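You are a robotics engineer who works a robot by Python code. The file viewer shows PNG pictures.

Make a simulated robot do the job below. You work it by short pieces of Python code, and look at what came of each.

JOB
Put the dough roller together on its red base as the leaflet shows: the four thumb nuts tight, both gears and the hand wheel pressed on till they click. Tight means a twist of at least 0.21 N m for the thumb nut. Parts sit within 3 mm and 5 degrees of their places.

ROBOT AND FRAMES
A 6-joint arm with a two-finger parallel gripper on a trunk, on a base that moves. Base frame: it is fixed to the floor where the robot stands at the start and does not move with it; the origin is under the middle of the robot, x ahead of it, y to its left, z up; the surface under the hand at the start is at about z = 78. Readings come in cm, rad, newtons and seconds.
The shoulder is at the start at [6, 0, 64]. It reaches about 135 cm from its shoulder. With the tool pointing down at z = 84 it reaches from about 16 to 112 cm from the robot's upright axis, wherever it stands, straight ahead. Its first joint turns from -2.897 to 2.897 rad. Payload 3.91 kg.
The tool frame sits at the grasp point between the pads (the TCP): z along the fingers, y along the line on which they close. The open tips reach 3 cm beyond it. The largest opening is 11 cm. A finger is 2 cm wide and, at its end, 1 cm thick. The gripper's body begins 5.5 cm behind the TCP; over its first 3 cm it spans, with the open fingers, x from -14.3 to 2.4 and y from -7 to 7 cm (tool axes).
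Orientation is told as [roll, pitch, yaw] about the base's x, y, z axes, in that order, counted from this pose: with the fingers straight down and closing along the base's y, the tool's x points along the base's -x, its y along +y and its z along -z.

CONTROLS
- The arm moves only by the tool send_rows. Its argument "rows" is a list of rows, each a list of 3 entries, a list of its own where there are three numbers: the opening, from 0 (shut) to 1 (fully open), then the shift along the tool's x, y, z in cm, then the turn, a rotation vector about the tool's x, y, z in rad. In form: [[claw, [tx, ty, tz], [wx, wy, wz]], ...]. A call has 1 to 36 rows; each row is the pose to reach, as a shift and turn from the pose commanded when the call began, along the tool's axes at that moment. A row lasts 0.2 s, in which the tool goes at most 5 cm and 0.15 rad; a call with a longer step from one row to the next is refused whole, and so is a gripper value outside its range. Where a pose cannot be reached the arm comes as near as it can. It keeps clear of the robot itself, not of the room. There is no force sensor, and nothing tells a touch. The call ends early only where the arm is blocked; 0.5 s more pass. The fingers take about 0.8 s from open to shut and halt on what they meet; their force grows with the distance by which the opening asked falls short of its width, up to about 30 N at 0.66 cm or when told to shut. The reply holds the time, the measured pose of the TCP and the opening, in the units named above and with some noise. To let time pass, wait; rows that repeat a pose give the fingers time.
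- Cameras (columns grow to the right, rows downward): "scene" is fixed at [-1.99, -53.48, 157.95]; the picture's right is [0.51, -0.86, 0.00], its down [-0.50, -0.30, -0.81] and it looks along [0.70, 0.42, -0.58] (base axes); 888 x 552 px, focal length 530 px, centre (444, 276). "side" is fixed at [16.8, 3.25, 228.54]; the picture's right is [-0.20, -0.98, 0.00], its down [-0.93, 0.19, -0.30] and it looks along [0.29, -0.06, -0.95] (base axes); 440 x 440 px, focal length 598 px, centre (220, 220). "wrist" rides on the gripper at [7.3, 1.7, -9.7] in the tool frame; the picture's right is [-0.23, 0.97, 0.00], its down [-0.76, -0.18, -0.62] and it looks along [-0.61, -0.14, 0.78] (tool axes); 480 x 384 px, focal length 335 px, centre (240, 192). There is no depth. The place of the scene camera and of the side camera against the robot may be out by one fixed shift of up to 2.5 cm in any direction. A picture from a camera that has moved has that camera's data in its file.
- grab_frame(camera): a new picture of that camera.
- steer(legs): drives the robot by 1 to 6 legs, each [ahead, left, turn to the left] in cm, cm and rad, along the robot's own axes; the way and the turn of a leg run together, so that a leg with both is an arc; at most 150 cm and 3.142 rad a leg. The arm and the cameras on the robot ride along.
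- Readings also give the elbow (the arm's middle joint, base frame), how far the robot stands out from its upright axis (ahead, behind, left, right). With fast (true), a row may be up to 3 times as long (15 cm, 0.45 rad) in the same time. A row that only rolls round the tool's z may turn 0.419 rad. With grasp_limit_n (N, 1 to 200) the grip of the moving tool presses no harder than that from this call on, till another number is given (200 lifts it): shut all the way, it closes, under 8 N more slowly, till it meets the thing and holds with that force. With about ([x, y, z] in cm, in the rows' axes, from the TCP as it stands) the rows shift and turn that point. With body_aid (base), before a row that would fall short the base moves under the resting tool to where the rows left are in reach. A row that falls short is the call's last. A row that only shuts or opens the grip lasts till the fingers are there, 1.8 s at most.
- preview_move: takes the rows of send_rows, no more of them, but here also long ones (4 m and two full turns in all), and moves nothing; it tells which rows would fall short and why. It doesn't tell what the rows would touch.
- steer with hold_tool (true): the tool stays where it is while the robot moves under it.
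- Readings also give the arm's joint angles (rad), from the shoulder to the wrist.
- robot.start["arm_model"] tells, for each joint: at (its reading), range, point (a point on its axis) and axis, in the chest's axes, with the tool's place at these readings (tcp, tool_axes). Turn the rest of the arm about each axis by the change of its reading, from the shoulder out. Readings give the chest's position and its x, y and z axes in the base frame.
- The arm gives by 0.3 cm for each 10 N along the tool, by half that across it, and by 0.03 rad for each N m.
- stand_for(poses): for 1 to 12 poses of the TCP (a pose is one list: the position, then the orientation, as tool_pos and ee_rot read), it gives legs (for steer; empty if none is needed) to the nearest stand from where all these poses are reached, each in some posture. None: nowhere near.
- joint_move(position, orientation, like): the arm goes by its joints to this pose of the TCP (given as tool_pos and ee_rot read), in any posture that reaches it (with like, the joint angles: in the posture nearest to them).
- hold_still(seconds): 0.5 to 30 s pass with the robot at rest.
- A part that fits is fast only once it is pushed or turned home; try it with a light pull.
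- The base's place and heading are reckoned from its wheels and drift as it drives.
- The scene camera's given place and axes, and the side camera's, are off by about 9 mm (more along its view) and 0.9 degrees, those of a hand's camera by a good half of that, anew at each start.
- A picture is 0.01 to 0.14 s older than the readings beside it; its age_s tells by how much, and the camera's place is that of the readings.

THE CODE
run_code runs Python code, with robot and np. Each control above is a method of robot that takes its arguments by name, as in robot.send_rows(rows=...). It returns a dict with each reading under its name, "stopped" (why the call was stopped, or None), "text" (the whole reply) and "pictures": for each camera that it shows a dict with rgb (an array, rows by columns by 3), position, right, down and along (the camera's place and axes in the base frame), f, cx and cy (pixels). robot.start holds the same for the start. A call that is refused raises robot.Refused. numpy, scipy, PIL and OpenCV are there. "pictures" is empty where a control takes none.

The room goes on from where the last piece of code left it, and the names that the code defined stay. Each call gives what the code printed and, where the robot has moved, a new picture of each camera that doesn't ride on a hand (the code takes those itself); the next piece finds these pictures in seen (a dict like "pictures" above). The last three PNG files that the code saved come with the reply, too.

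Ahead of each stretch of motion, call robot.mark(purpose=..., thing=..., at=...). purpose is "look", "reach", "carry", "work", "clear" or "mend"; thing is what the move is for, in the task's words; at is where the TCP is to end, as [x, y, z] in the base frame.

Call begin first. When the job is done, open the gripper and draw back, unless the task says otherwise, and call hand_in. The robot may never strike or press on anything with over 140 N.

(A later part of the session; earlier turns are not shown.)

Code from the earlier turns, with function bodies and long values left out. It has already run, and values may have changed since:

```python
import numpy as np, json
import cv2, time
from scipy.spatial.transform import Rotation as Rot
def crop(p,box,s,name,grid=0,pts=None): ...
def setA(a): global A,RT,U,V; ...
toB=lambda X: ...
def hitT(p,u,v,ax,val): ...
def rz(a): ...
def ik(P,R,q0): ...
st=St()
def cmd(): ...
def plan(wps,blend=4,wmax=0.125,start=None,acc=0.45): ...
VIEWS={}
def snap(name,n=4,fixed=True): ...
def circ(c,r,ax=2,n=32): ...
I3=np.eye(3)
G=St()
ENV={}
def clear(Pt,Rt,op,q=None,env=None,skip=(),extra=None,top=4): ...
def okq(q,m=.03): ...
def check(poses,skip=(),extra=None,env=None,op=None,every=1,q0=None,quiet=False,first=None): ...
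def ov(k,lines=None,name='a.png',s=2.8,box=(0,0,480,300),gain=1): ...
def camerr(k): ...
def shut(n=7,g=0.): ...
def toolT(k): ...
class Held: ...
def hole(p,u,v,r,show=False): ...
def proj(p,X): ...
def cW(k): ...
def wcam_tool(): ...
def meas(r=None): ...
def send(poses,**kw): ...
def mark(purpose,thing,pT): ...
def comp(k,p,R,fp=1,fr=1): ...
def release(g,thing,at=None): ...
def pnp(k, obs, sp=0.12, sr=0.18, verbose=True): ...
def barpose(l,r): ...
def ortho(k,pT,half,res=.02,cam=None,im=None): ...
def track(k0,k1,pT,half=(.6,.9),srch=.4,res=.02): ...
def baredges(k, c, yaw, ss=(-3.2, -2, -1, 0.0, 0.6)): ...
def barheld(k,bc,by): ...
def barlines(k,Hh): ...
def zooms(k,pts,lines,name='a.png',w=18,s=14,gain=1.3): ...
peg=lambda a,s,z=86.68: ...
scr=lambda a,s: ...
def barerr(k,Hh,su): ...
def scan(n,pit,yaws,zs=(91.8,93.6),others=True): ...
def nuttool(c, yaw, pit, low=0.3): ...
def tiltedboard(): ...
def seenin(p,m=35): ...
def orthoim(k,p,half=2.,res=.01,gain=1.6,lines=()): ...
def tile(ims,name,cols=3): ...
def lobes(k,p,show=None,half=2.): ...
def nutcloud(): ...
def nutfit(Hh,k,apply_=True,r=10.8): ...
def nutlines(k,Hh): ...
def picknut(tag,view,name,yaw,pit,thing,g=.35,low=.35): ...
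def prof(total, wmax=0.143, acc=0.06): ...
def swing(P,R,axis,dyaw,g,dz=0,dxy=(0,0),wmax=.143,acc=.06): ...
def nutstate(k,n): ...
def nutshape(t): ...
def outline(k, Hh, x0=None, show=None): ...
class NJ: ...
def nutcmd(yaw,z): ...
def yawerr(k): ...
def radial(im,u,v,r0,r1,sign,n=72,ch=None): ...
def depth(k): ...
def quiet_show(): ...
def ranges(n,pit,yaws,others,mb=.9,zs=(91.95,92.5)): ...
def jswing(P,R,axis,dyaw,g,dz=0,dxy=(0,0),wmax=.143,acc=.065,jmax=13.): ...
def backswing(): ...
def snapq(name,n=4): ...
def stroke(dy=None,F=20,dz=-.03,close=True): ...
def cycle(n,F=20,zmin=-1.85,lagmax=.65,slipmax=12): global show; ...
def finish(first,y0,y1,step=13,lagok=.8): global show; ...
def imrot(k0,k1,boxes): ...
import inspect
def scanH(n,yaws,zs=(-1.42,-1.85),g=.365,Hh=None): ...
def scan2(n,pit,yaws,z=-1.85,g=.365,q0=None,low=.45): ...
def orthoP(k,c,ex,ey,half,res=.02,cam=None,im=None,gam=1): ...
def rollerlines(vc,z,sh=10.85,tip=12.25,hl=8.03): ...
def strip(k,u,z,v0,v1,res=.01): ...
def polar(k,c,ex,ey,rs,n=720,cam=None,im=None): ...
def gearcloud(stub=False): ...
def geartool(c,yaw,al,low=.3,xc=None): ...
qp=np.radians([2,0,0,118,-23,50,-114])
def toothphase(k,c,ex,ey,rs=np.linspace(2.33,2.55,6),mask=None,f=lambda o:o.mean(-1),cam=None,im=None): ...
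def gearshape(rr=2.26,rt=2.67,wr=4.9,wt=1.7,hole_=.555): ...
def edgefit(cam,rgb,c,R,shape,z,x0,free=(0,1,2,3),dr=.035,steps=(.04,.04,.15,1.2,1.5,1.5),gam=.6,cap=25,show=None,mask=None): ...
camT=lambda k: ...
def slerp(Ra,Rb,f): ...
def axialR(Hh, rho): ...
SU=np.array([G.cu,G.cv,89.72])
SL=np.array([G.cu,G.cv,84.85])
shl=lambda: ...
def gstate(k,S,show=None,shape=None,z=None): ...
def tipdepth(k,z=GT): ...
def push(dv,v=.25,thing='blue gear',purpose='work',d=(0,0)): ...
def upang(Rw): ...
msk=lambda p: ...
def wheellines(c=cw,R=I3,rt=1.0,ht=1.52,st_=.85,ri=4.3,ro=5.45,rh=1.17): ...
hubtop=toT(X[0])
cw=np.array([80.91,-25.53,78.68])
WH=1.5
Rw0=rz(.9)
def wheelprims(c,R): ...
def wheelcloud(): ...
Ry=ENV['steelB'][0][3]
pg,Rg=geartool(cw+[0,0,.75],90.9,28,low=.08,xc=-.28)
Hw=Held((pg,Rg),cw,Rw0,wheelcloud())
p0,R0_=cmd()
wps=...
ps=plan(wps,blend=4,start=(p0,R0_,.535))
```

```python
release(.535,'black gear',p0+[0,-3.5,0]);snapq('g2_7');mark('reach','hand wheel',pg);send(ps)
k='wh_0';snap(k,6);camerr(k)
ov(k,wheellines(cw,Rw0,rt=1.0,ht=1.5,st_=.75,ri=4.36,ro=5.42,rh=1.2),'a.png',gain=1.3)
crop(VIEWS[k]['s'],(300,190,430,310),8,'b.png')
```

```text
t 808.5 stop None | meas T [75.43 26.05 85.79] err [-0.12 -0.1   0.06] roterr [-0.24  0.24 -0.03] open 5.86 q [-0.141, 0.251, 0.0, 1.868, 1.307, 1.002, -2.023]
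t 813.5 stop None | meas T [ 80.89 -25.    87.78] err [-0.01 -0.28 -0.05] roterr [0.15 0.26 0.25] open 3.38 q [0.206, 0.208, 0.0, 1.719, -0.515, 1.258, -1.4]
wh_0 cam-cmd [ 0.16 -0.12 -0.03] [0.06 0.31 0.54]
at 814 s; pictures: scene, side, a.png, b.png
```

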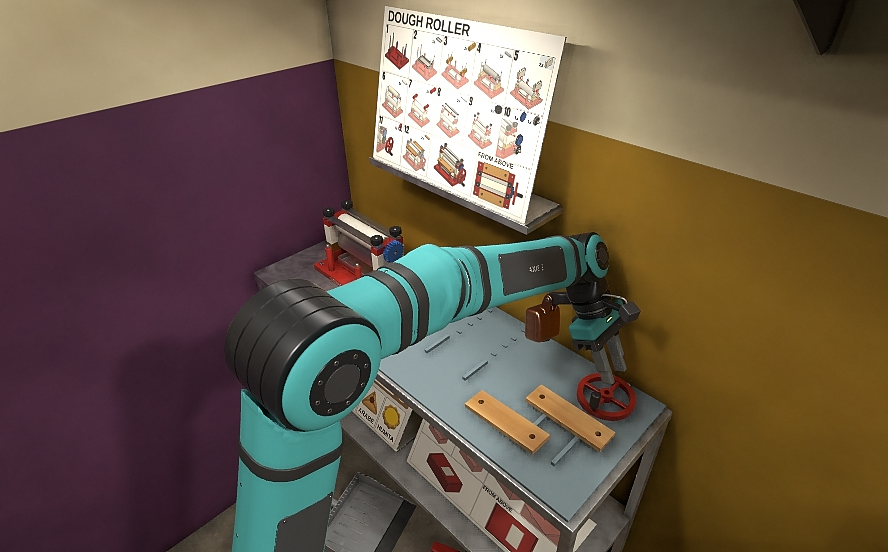

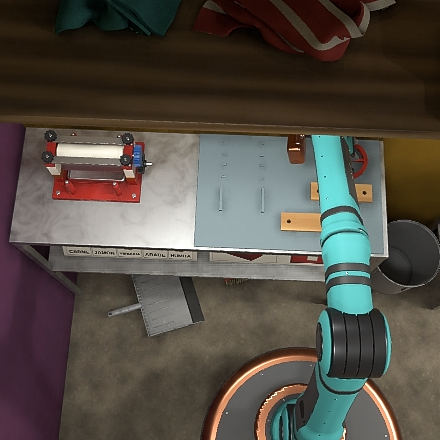

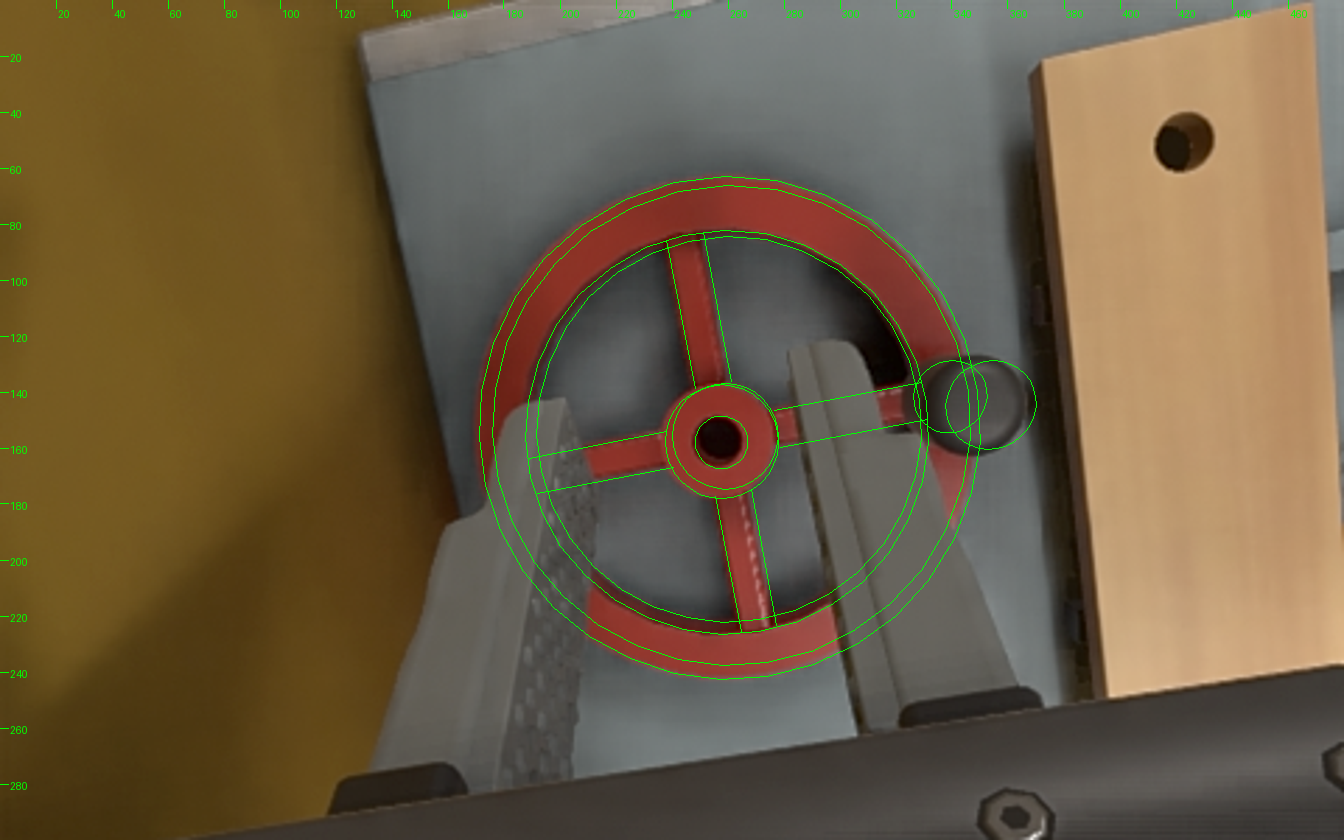

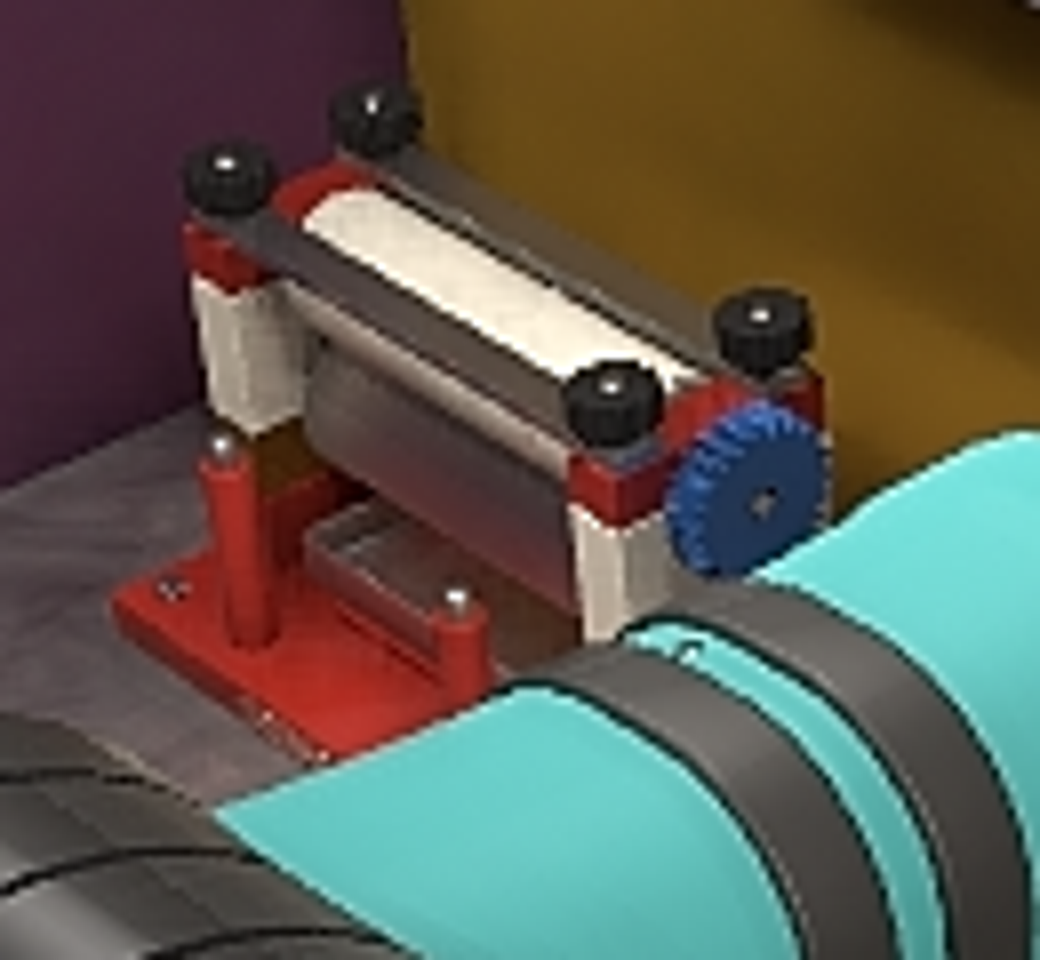

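```python
k='wh_0';w=VIEWS[k]['w']
a=hole(w,719/2.8,441/2.8,8.5);b=hole(w,1184/2.8,141/2.8,10.5);print(a,b)
pnp(k,{tuple(hubtop):a[:2],'o2r':b[:2]},sp=.13);camerr(k)
def ringshape(rs,n=72):
    P=[];N=[]
    for r,m in rs:
        for t in np.arange(m)*2*np.pi/m: P.append([r*np.cos(t),r*np.sin(t)]);N.append([np.cos(t),np.sin(t)])
    return P,N
def wheelshape(ro=5.45,ri=4.38,rh=1.2,w_=.35):
    P,N=ringshape([(ro,96),(ri,80)]);Z=[1.0]*len(P)
    p,n=ringshape([(.555,30),(rh,30)]);P+=p;N+=n;Z+=[1.5]*len(p)
    for a_ in(0,90,180,270):
        for s_ in(-1,1):
            for x_ in np.linspace(1.6,4.,8): P.append((rz(a_)@[x_,s_*w_,0])[:2]);N.append((rz(a_)@[0,s_,0])[:2]);Z.append(.72)
    return (np.array(P),np.array(N)),np.array(Z)
_ef=inspect.getsource(edgefit).replace('np.full(len(P),z)','np.broadcast_to(z,len(P))');exec(_ef)
WS,WZ=wheelshape()
def fmask(p,op=3.4): return ~(((p[:,1]>138)&(p[:,0]<214-(p[:,1]-175).clip(0)*.12))|((p[:,1]>116)&(p[:,0]>278+(p[:,1]-125)*.18)))
x,s,(c,R)=edgefit(camT(k),w['rgb'],cw,Rw0,WS,WZ,[0,0,0,0],mask=fmask,show='a.png');print(x.round(2),s)
hc=hitT(cW(k),985/2.8,406/2.8,2,83.4);print('handle',(hc-cw).round(2))
```

```text
(np.float64(256.27769273877533), np.float64(157.6123473404217), np.float64(8.73037328241913), np.float64(0.05489912049823117)) (np.float64(423.0083671435268), np.float64(50.825676308597124), np.float64(10.57728803895362), np.float64(0.0631757732675158))
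pnp [ 0.06  0.02 -0.04 -0.01  0.05  0.  ] res [ 0.   0.1  0.1 -0.1]
wh_0 cam-cmd [ 0.09 -0.09  0.01] [0.07 0.36 0.55]
[ 0.01  0.01 -0.04 -0.48  0.    0.  ] 23.9
handle [-4.84 -0.05  4.72]
at 814 s; pictures: a.png
```

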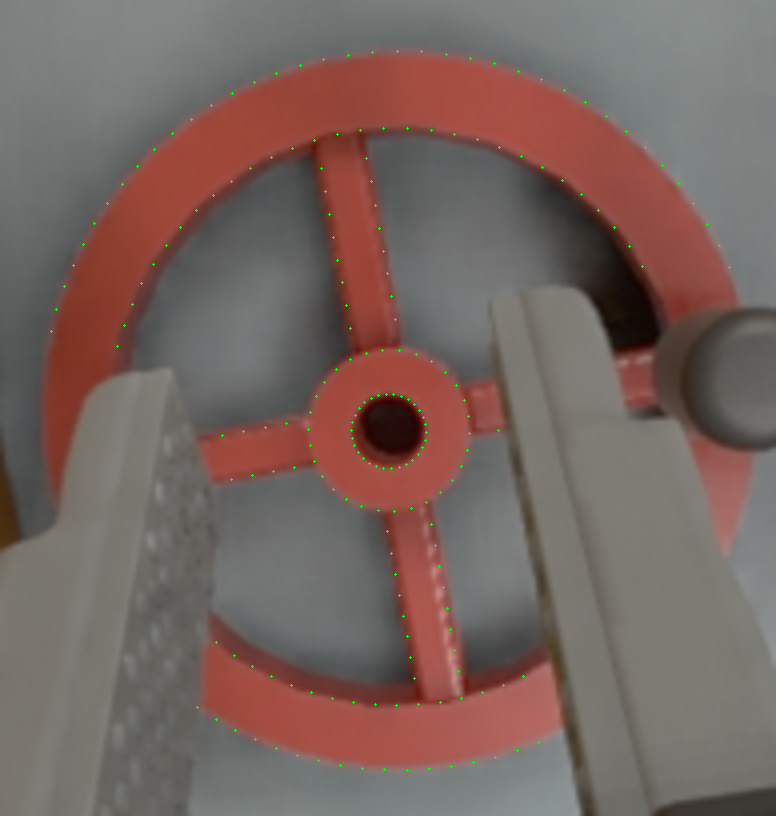

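```python
Rw0=rz(.45);ENV['wheel']=wheelprims(cw,Rw0)
pg,Rg=geartool(cw+[0,0,.75],90.45,28,low=.08,xc=-.28);pc,Rc=comp('wh_0',pg,Rg,1,.7);pc=pc+[.06,-.03,-.14]
ps=plan([dict(p=pc+[0,0,2.6],R=Rc,g=.3),dict(p=pc,v=1.2)],blend=1.3);check(ps)
mark('reach','hand wheel',pg);send(ps)
k='wh_1';snap(k,6,fixed=False);P,Rt=toolT(k);print('off',(P-pg).round(2),(meas()[0]-pg).round(2))
H=Held((P,Rt),cw,Rw0,wheelcloud())
x,s,(c,R)=edgefit(wcam_tool(),VIEWS[k]['w']['rgb'],H.c,H.R,WS,WZ,[0,0,0,0],mask=fmask,show='a.png');print(x.round(2),s,'in tool',c.round(2),'planned',Hw.c.round(2))
print('leading corner in wheel frame',(R.T@(np.array([-1,0,3.])-c)).round(2))
```

```text
4 rows; q end [ 11.  14.   0. 102. -31.  68. -76.] max step [0. 1. 0. 2. 0. 2. 2.] 
   [(-0.03, 'wheel', 'tip', 3), (0.67, 'mat', 'tip', 3), (1.22, 'wall', 'body', 0), (1.35, 'table', 'tip', 3), (3.27, 'rails', 'tip', 3), (3.84, 'shelf', 'wrist', 0)]
t 814.7 stop None | meas T [ 80.87 -25.06  83.01] err [-0.   -0.39  0.53] roterr [-0.43  0.2   0.04] open 3.38 q [0.202, 0.237, 0.0, 1.777, -0.538, 1.189, -1.33]
off [0.12 0.1  0.27] [-0.03 -0.34  0.38]
[ 0.04  0.17 -0.03  0.01  0.    0.  ] 23.6 in tool [-1.37  0.09  4.09] planned [-1.14  0.    3.86]
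leading corner in wheel frame [0.09 0.19 1.14]
at 815 s; pictures: scene, side, a.png
```

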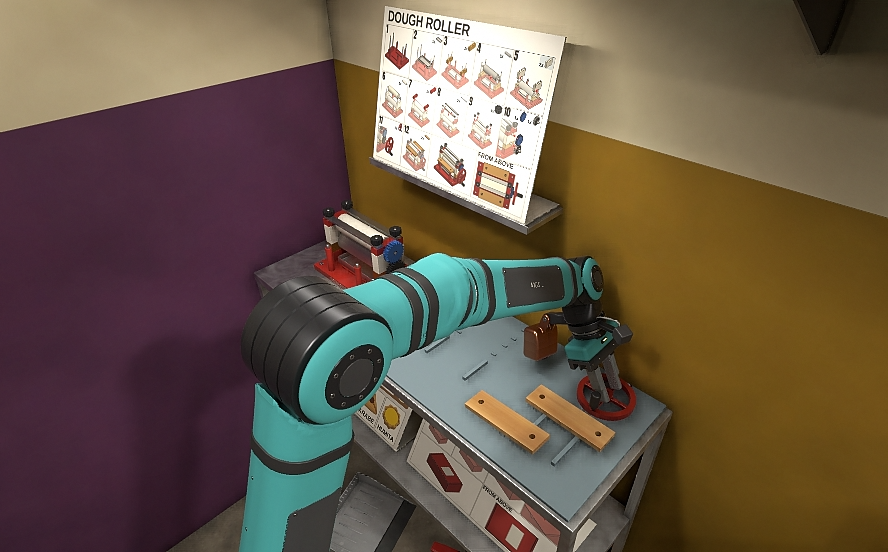

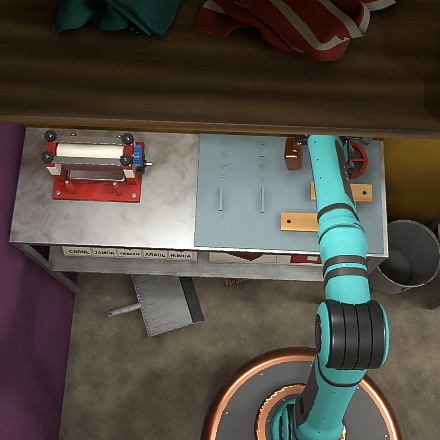

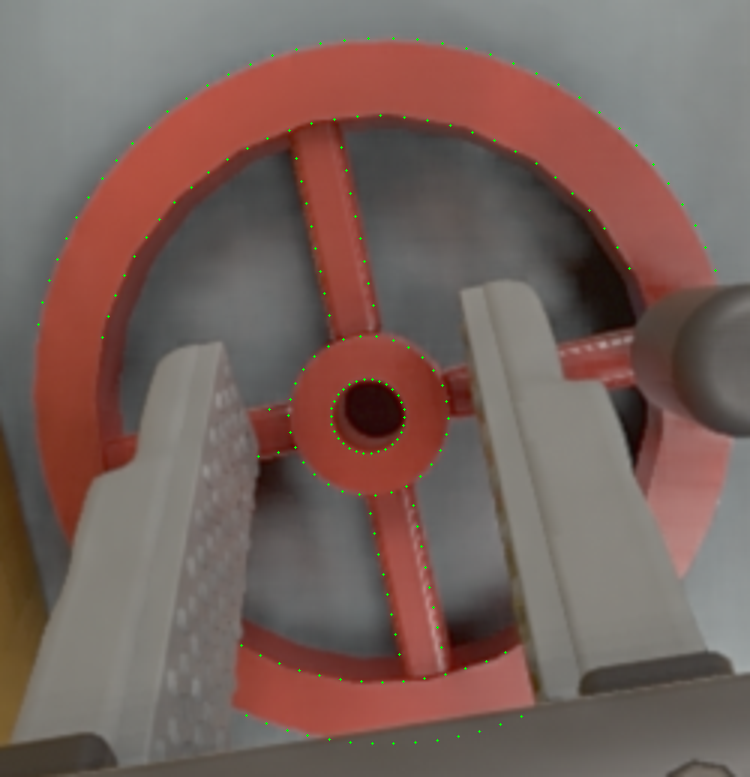

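```python
p0,R0_=cmd();send([(p0+[-.07,.08,-.25],R0_,.3)])
k='wh_1b';snap(k,6,fixed=False)
x,s,(c2,R2)=edgefit(wcam_tool(),VIEWS[k]['w']['rgb'],c,R,WS,WZ,[0,0,0,0],mask=lambda p:fmask(p)&(p[:,1]<272));print(x.round(2),s,'in tool',c2.round(2))
print('leading corner in wheel frame',(R2.T@(np.array([-1,0,3.])-c2)).round(2))
ov(k,[],'a.png',gain=1.4,box=(150,90,350,230),s=6)
```

```text
t 815.1 stop None | meas T [ 80.87 -25.05  83.  ] err [ 0.07 -0.46  0.77] roterr [-0.48  0.1   0.09] open 3.38 q [0.201, 0.237, 0.0, 1.778, -0.543, 1.189, -1.325]
[-0.01 -0.    0.02  0.42  0.    0.  ] 24.2 in tool [-1.36  0.1   4.08]
leading corner in wheel frame [0.1  0.19 1.12]
at 815 s; pictures: scene, side, a.png
```

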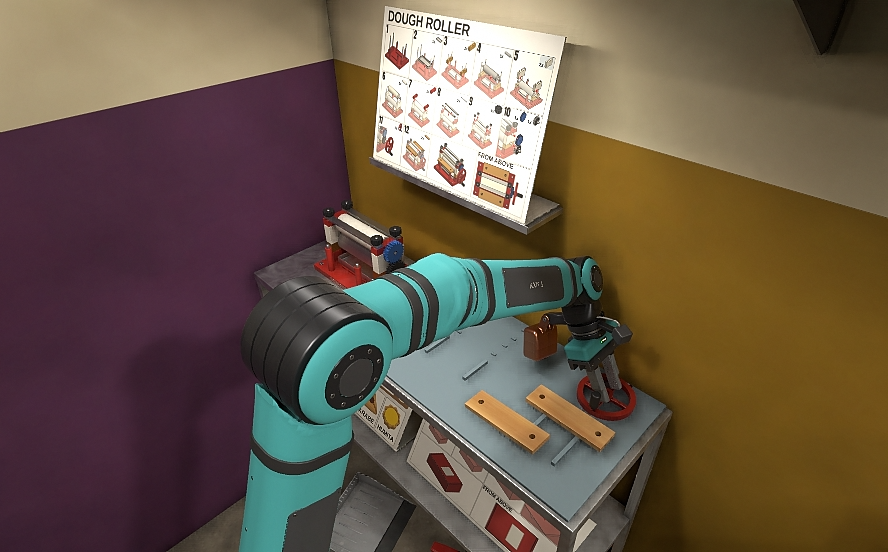

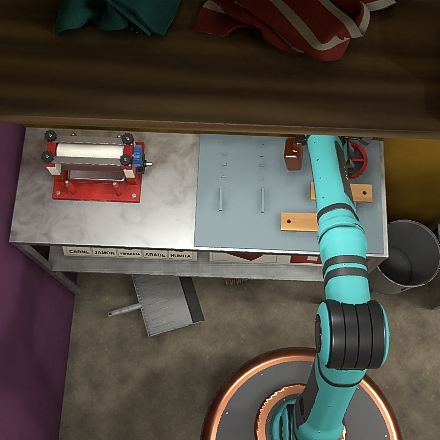

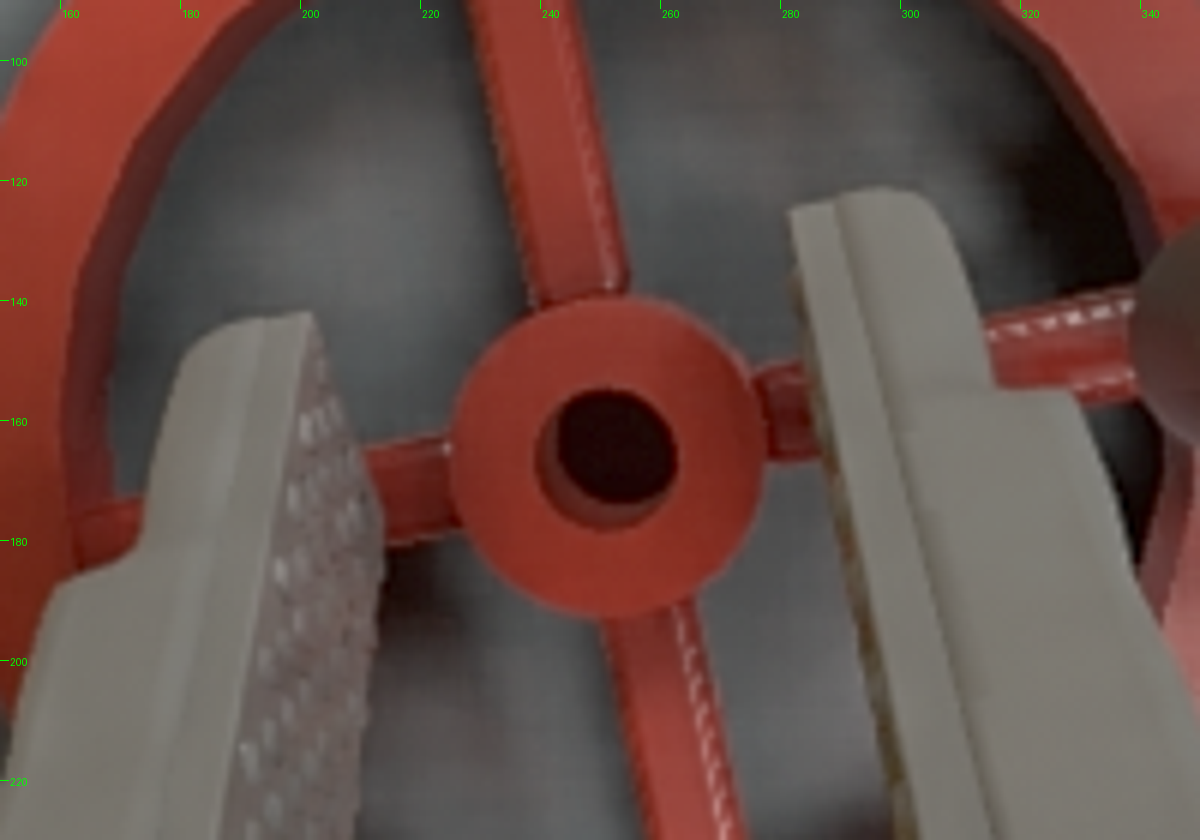

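```python
print(proj(wcam_tool(),np.array([[-1,-1.69,3],[1,-1.69,3],[1,1.69,3]])).round(1))
p0,R0_=cmd();send([(p0+[0,-.05,.48],R0_,.3)])
shut(7.5)
k='wh_2';snap(k,6)
x,s,(c3,R3)=edgefit(wcam_tool(),VIEWS[k]['w']['rgb'],c2,R2,WS,WZ,[0,0,0,0],free=range(6),mask=lambda p:fmask(p)&(p[:,1]<272),show='b.png');print(x.round(2),s,'in tool',c3.round(2),R3[:,2].round(3))
print('leading corner in wheel frame',(R3.T@(np.array([-1,0,3.])-c3)).round(2))
ov(k,[],'a.png',gain=1.4,box=(150,90,350,230),s=6)
```

```text
[[215.  177.5]
 [202.2 140.9]
 [279.5 124.5]]
t 815.7 stop None | meas T [ 80.92 -24.89  82.85] err [ 0.11 -0.25  0.14] roterr [-0.6   0.35  0.02] open 3.37 q [0.201, 0.237, 0.0, 1.777, -0.543, 1.19, -1.326]
t 816.8 stop None | meas T [ 80.91 -24.87  82.89] err [ 0.1  -0.23  0.18] roterr [-0.2   0.35  0.13] open 2.38 q [0.202, 0.236, 0.0, 1.778, -0.534, 1.19, -1.333]
[ 0.11 -0.12 -0.04  0.51  0.51  0.01] 23.4 in tool [-1.28 -0.02  4.17] [ 0.483 -0.002 -0.875]
leading corner in wheel frame [-0.01  0.32  1.16]
at 817 s; pictures: scene, side, b.png, a.png
```

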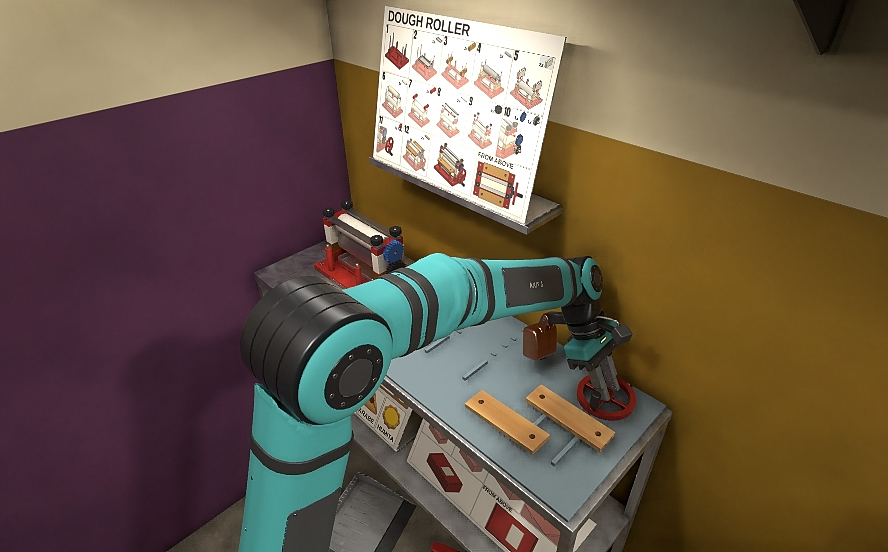

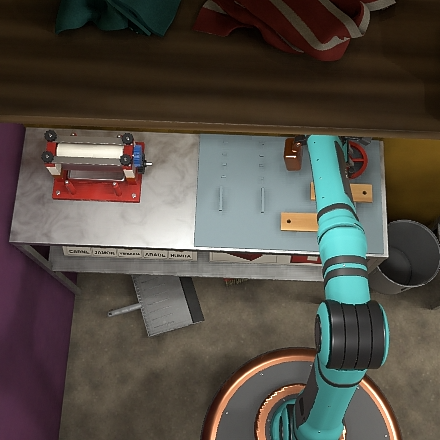

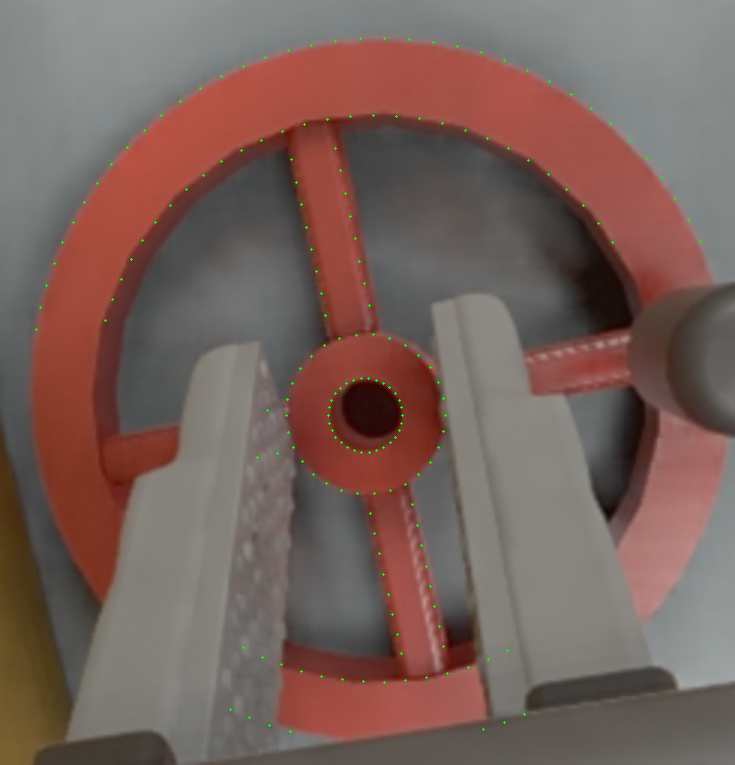

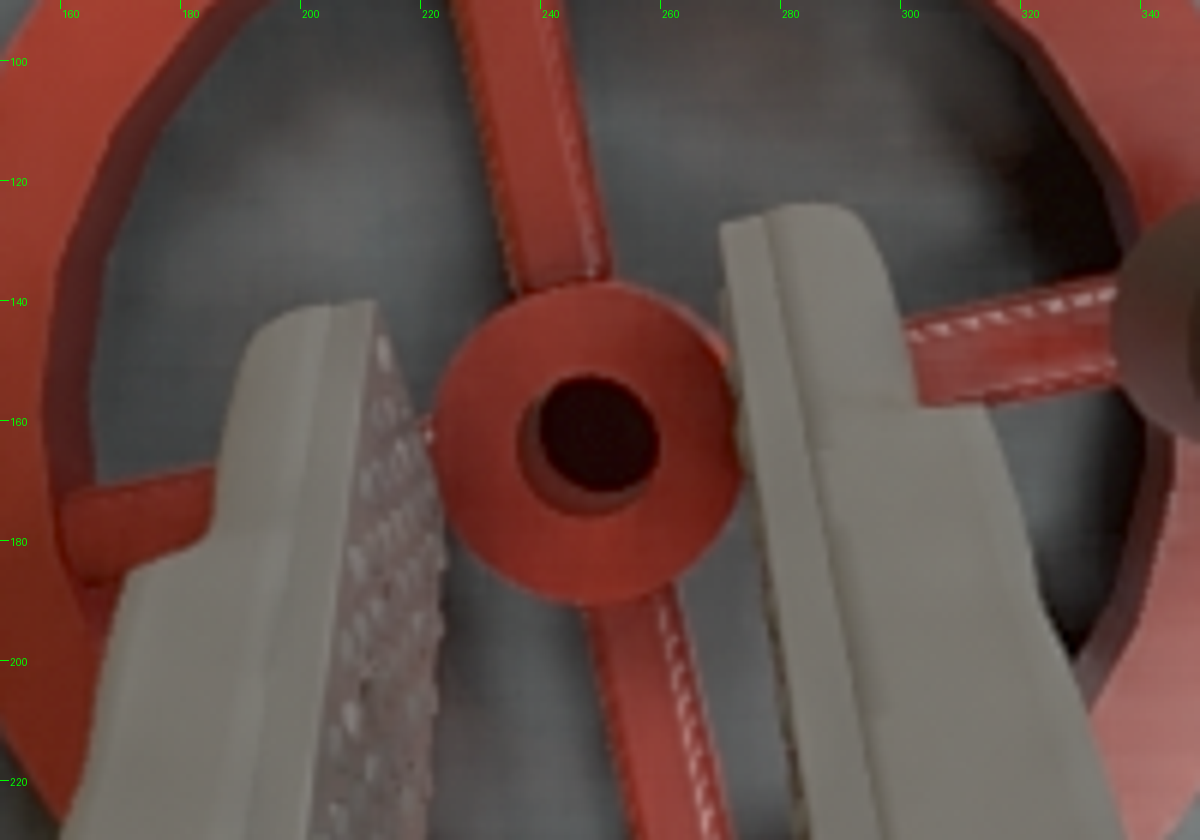

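```python
H.c=c3.copy();H.R=R3.copy()
p0,R0_=cmd();mark('carry','hand wheel',SL+[0,-16.5,1.5]);send([(p0,R0_,0.)]+plan([dict(p=p0+[0,0,1.3],v=.6)]),grasp_limit_n=200)
k='wh_3';snap(k,6)
wm=lambda p:fmask(p)&(p[:,1]<272)&~((p[:,1]>136)&(p[:,0]<226))&~((p[:,1]>120)&(p[:,0]>270))
x,s,(c4,R4)=edgefit(wcam_tool(),VIEWS[k]['w']['rgb'],c3,R3,WS,WZ,[0,0,0,0],free=range(6),mask=wm,show='b.png');print(x.round(2),s,'in tool',c4.round(2),R4[:,2].round(3))
print('leading corner in wheel frame',(R4.T@(np.array([-1,0,3.])-c4)).round(2))
crop(VIEWS[k]['s'],(560,320,660,430),9,'a.png')
```

```text
t 818.1 stop None | meas T [ 80.82 -24.8   84.11] err [ 0.02 -0.16  0.1 ] roterr [-0.2   0.3   0.16] open 2.35 q [0.202, 0.229, 0.0, 1.765, -0.529, 1.208, -1.344]
[ 0.01 -0.01 -0.01  0.45 -0.24 -1.41] 23.6 in tool [-1.27 -0.02  4.18] [ 0.48   0.023 -0.877]
leading corner in wheel frame [0.01 0.33 1.17]
at 818 s; pictures: scene, side, b.png, a.png
```

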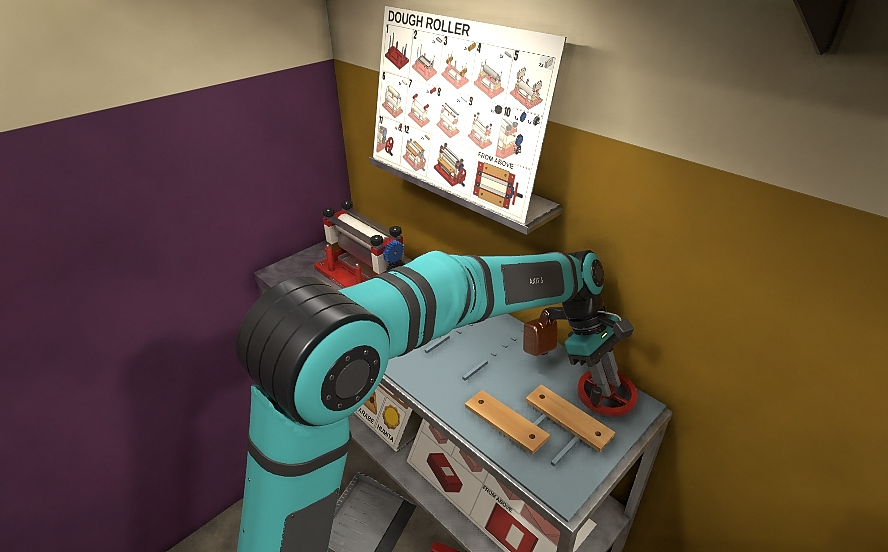

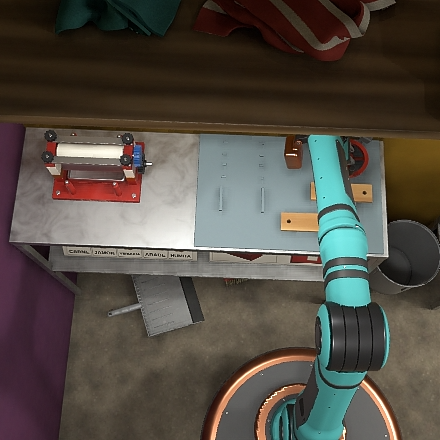

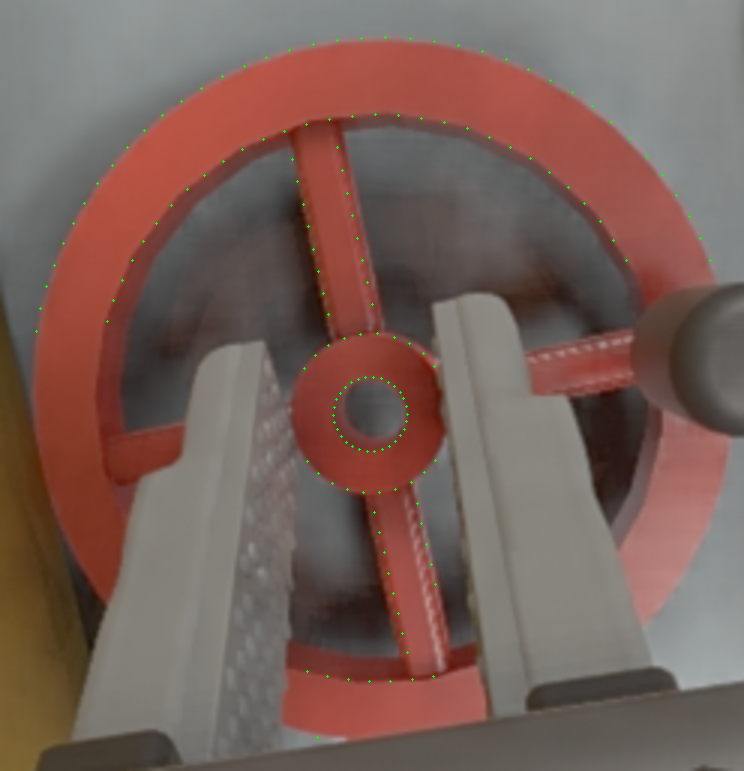

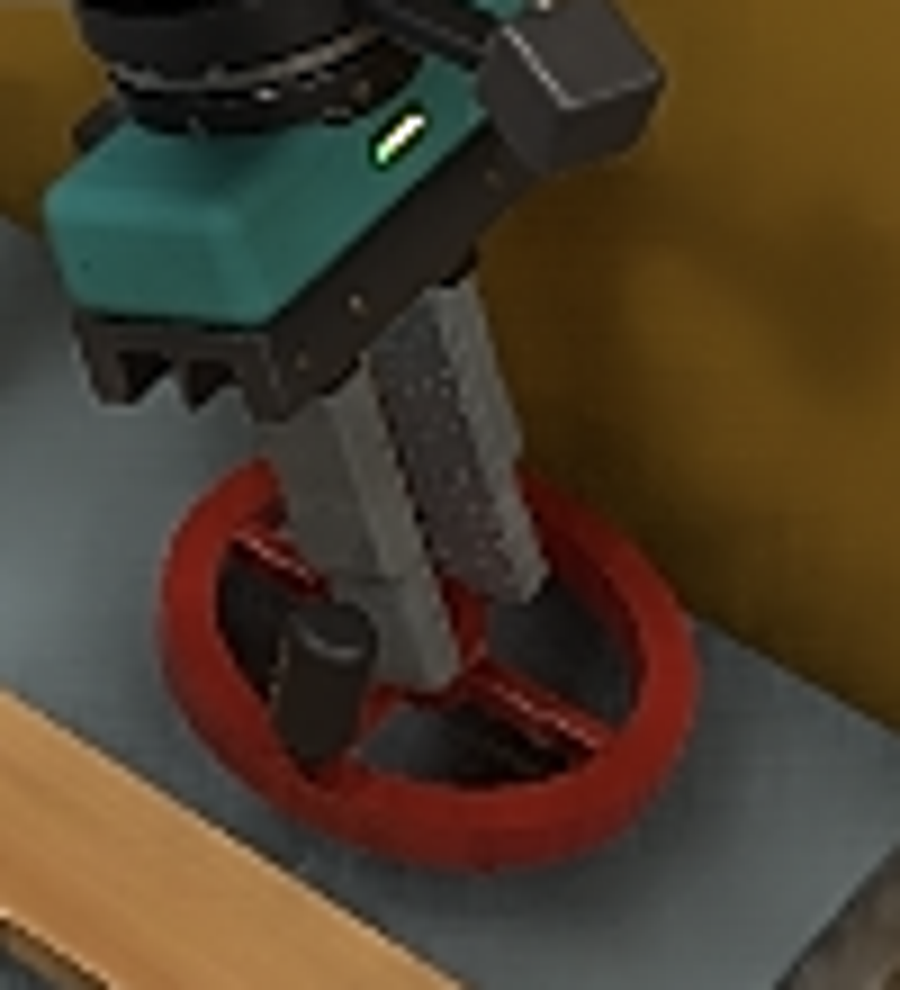

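```python
def shift(k0,k1,box):
    A=VIEWS[k0]['w']['rgb'][box[1]:box[3],box[0]:box[2]].astype(np.float32).mean(2);B=VIEWS[k1]['w']['rgb'][box[1]-5:box[3]+5,box[0]-5:box[2]+5].astype(np.float32).mean(2)
    A=cv2.resize(A,None,fx=8,fy=8,interpolation=cv2.INTER_CUBIC);B=cv2.resize(B,None,fx=8,fy=8,interpolation=cv2.INTER_CUBIC);M=cv2.matchTemplate(B,A,cv2.TM_CCOEFF_NORMED);i,j=np.unravel_index(M.argmax(),M.shape);return (j/8-5,i/8-5,round(float(M.max()),2))
print(shift('wh_2','wh_3',(342,125,395,165)),shift('wh_2','wh_3',(228,134,268,150)))
x,s,(c4,R4)=edgefit(wcam_tool(),VIEWS['wh_3']['w']['rgb'],c3,R3,WS,WZ,[0,0,0,0],mask=wm);print(x.round(2),c4.round(2))
H.c=c4.copy();H.R=R4.copy()
Rh=Rot.from_rotvec(np.radians([.2,-.25,-.2])).as_matrix()@axialR(H,30.5);h=-(Rh@H.R)[:,0];print('handle',np.degrees(np.arctan2(-h[0],h[2])))
ph=SL+[.04,-15.3,.14]-Rh@H.c
p0,R0_=cmd()
wps=[dict(p=p0+[-1.5,1,3.3],R=R0_,v=3),dict(p=[74,-18,88],R=slerp(R0_,Rh,.17),v=3.5),dict(p=[70,-4,88.3],R=slerp(R0_,Rh,.55),v=3.5),dict(p=ph+[-1.8,-8,1.6],R=slerp(R0_,Rh,.95),v=3.5),dict(p=ph+[0,-2.5,0],R=Rh,v=3),dict(p=ph,v=1.3)]
ps=plan(wps,blend=4.5,wmax=.1,acc=.35);check(ps,extra=H.cloud,op=2.4,skip=('wheel',))
```

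```text
(np.float64(-0.125), np.float64(0.0), 0.99) (np.float64(-0.125), np.float64(0.0), 0.89)
[-0.   -0.01 -0.02 -2.1   0.    0.  ] [-1.28 -0.01  4.19]
handle 119.71711263096161
22 rows; q end [  -6.   10.    0.  115.   87.   49. -150.] max step [2. 3. 0. 2. 8. 2. 6.] 
   [(0.64, 'rails', 'held', 0), (0.81, 'trails', 'held', 14), (0.83, 'board2', 'held', 7), (0.92, 'blackB', 'held', 21), (1.56, 'mat', 'held', 0), (1.57, 'table', 'held', 20), (1.6, 'wall', 'body', 0), (2.13, 'shelf', 'wrist', 2), (2.26, 'cleats', 'held', 14)]
at 818 s; pictures: none, as the robot has not moved
```

```python
def handlepos(k,c,R,g=None):
    cam=wcam_tool();t=c+R@[-4.85,0,4.7];g=proj(cam,t) if g is None else g
    P,N=ringshape([(.78,40)]);x,s,(cc,_)=edgefit(cam,VIEWS[k]['w']['rgb'],t,R,(np.array(P),np.array(N)),0.,[0,0,0,0],free=(0,1),mask=lambda p:p[:,0]>g[0]-8)
    d=R.T@(cc-c);return d.round(2),np.degrees(np.arctan2(-d[1],-d[0])).round(2)
print(handlepos('wh_3',c3,R3))
H.R=R3@rz(handlepos('wh_3',c3,R3)[1])
Rh=Rot.from_rotvec(np.radians([.2,-.25,-.2])).as_matrix()@axialR(H,30.0);h=-(Rh@H.R)[:,0];print('handle',np.degrees(np.arctan2(-h[0],h[2])))
ph=SL+[.04,-15.3,.14]-Rh@H.c
wps=[dict(p=p0+[-1.8,.3,3.3],R=R0_,v=3),dict(p=[73,-19,89],R=slerp(R0_,Rh,.17),v=3.5),dict(p=[69.5,-4,89.3],R=slerp(R0_,Rh,.55),v=3.5),dict(p=ph+[-2,-8,2.6],R=slerp(R0_,Rh,.95),v=3.5),dict(p=ph+[0,-2.5,0],R=Rh,v=3),dict(p=ph,v=1.3)]
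ps=plan(wps,blend=4.5,wmax=.1,acc=.35);check(ps,extra=H.cloud,op=2.4,skip=('wheel',))
```

```text
(array([-4.8 ,  0.01,  4.7 ]), np.float64(-0.16))
handle 121.15730470341646
22 rows; q end [  -6.   10.    0.  115.   87.   49. -149.] max step [2. 3. 0. 2. 8. 2. 6.] 
   [(0.63, 'rails', 'held', 0), (0.92, 'blackB', 'held', 21), (0.98, 'board2', 'held', 1), (1.56, 'mat', 'held', 0), (1.57, 'table', 'held', 21), (1.66, 'wall', 'body', 0), (1.8, 'trails', 'held', 14), (2.91, 'shelf', 'wrist', 2), (2.98, 'blueB', 'held', 21)]
at 818 s; pictures: none, as the robot has not moved
```

```python
mark('carry','hand wheel',ph+[0,2.6,0]);send(ps);ENV.pop('wheel',None)
k='wh_4';snap(k,6);camerr(k);print(shift('wh_3','wh_4',(342,125,395,165)),shift('wh_3','wh_4',(228,134,268,150)))
x,s,(c5,R5)=edgefit(wcam_tool(),VIEWS[k]['w']['rgb'],H.c,H.R,WS,WZ,[0,0,0,0],free=range(6),mask=wm,show='b.png');print(x.round(2),s,'in tool',c5.round(2),R5[:,2].round(3))
c,R=H.world(k);print('wheel by cam',(c-SL).round(2),R[:,2].round(3))
ov(k,[toB(circ(SL+[-.1,-14.4,.14],r,1)) for r in(.38,.5)],'a.png',gain=1.3)
```

```text
t 823.4 stop None | meas T [74.98 21.1  85.79] err [-0.17 -0.14  0.04] roterr [-0.27  0.13  0.18] open 2.35 q [-0.099, 0.166, 0.0, 2.004, 1.497, 0.852, -2.597]
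wh_4 cam-cmd [-0.22 -0.08  0.15] [-0.28  0.06  0.46]
(np.float64(-0.125), np.float64(1.75), 0.49) (np.float64(-0.125), np.float64(0.375), 0.77)
[ 0.01  0.01 -0.01 -0.64 -0.51 -0.85] 20.6 in tool [-1.29 -0.02  4.19] [ 0.476  0.013 -0.879]
wheel by cam [ -0.21 -15.38   0.27] [ 0.004 -1.     0.001]
at 823 s; pictures: scene, side, b.png, a.png
```

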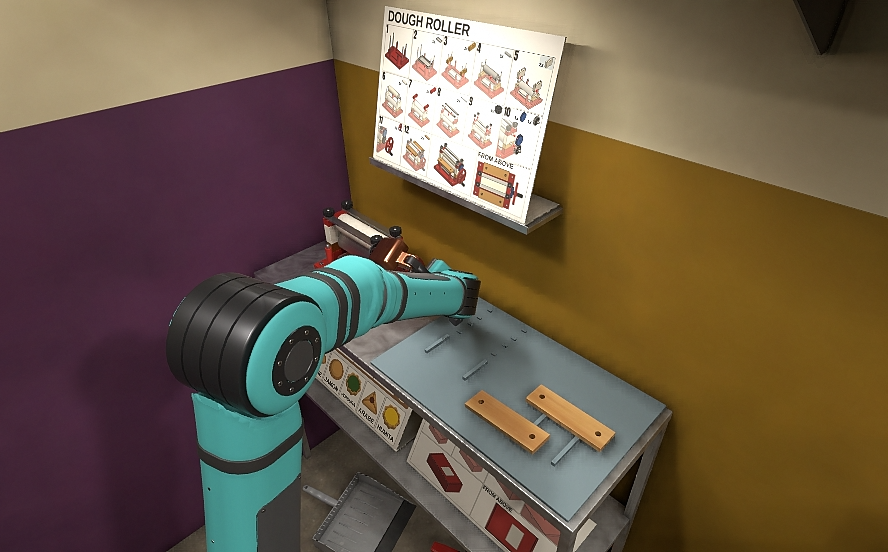

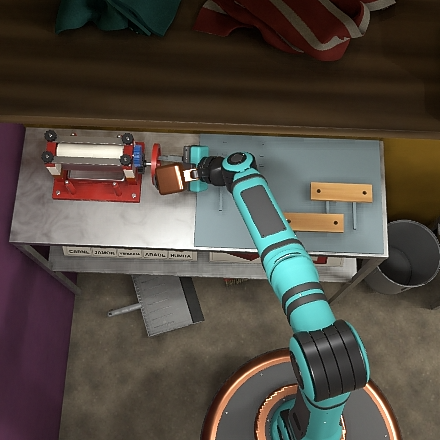

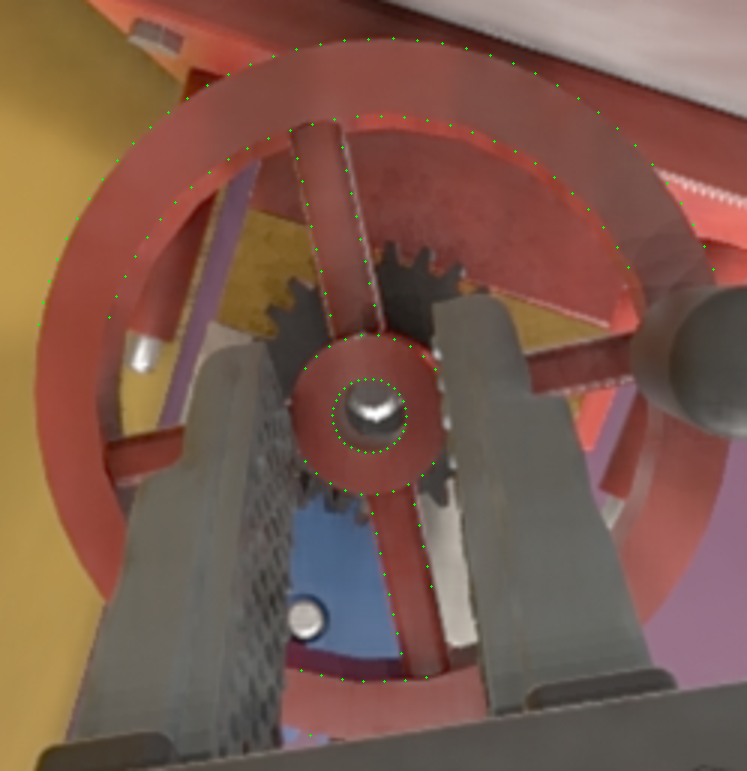

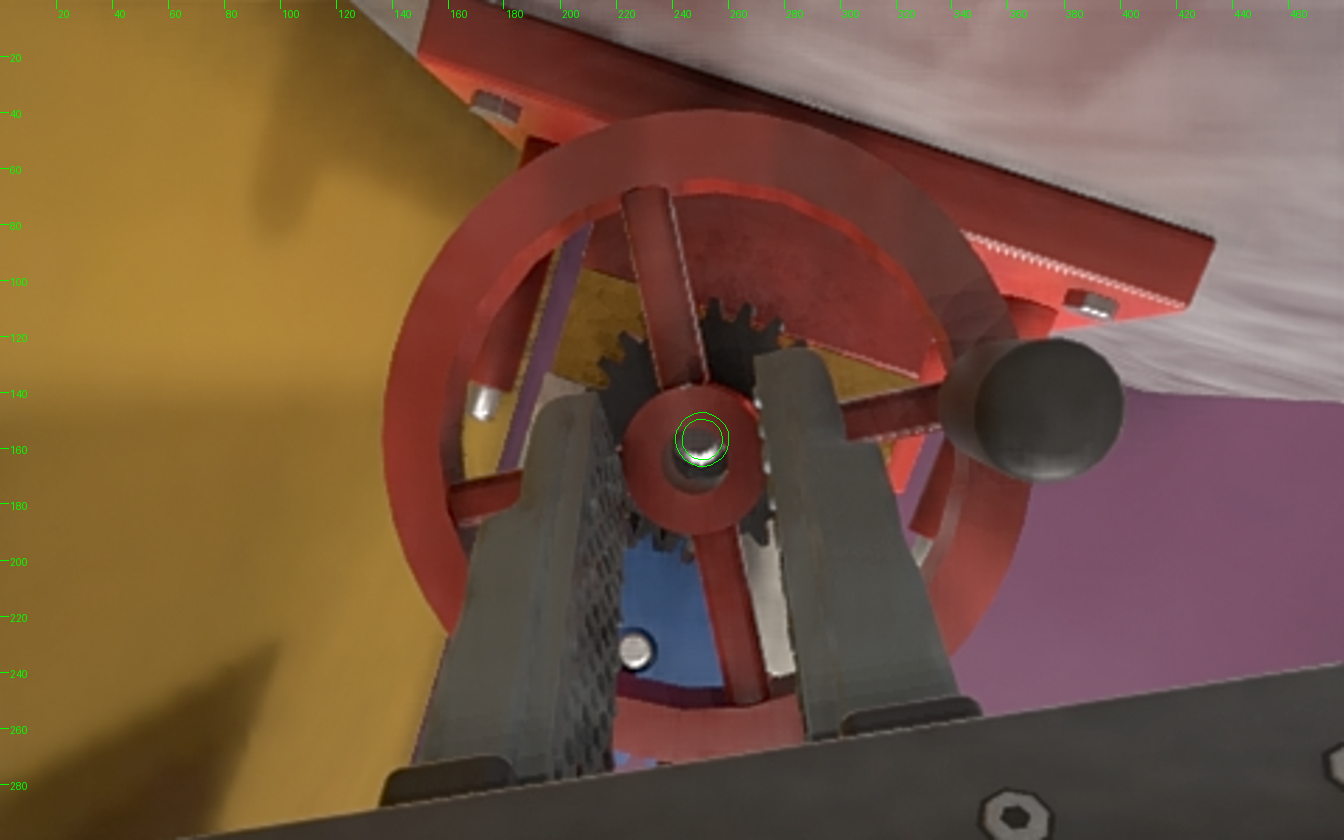

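```python
k='wh_4';im=VIEWS[k]['w']['rgb']
a=radial(im,226.7,232.2,4.5,8,-1);tu=hitT(cW(k),a[0],a[1],1,G.cv-12.3);print(a,'upper tip',(tu-SU).round(2))
x,s,(c5,R5)=edgefit(wcam_tool(),im,H.c,H.R,WS,WZ,[0,0,0,0],free=(0,1),mask=wm);print(x.round(2),handlepos(k,c5,R5))
P,Rt=toolT(k);cwl=P+Rt@c5;print('bore',(cwl-SL).round(2),'stub - bore by blue',(tu-[0,0,4.86]-cwl).round(2))
tipc=tu-[0,0,4.86];tipc[1]=G.cv-14.4
zooms(k,[SL+[-.1,-14.4,.14]],[toB(circ(tipc,r,1)) for r in(.36,.5)]+[toB(circ(cwl+[0,-z,0],.555,1)) for z in(0,1.5)],'a.png',w=20,s=20,gain=1.3)
zooms(k,[SL+[-.1,-14.4,.14]],[],'b.png',w=20,s=20,gain=1.3)
```

```text
[226.71713211 232.58523161   5.5357301 ] upper tip [ -0.08 -12.3    0.32]
[-0.01  0.01  0.    0.    0.    0.  ] (array([-4.76,  0.06,  4.7 ]), np.float64(-0.68))
bore [ -0.23 -15.38   0.27] stub - bore by blue [0.15 3.08 0.06]
[75.5  26.42 84.99] [250.79 157.  ] (230, 137)
[75.5  26.42 84.99] [250.79 157.  ] (230, 137)
at 823 s; pictures: a.png, b.png
```

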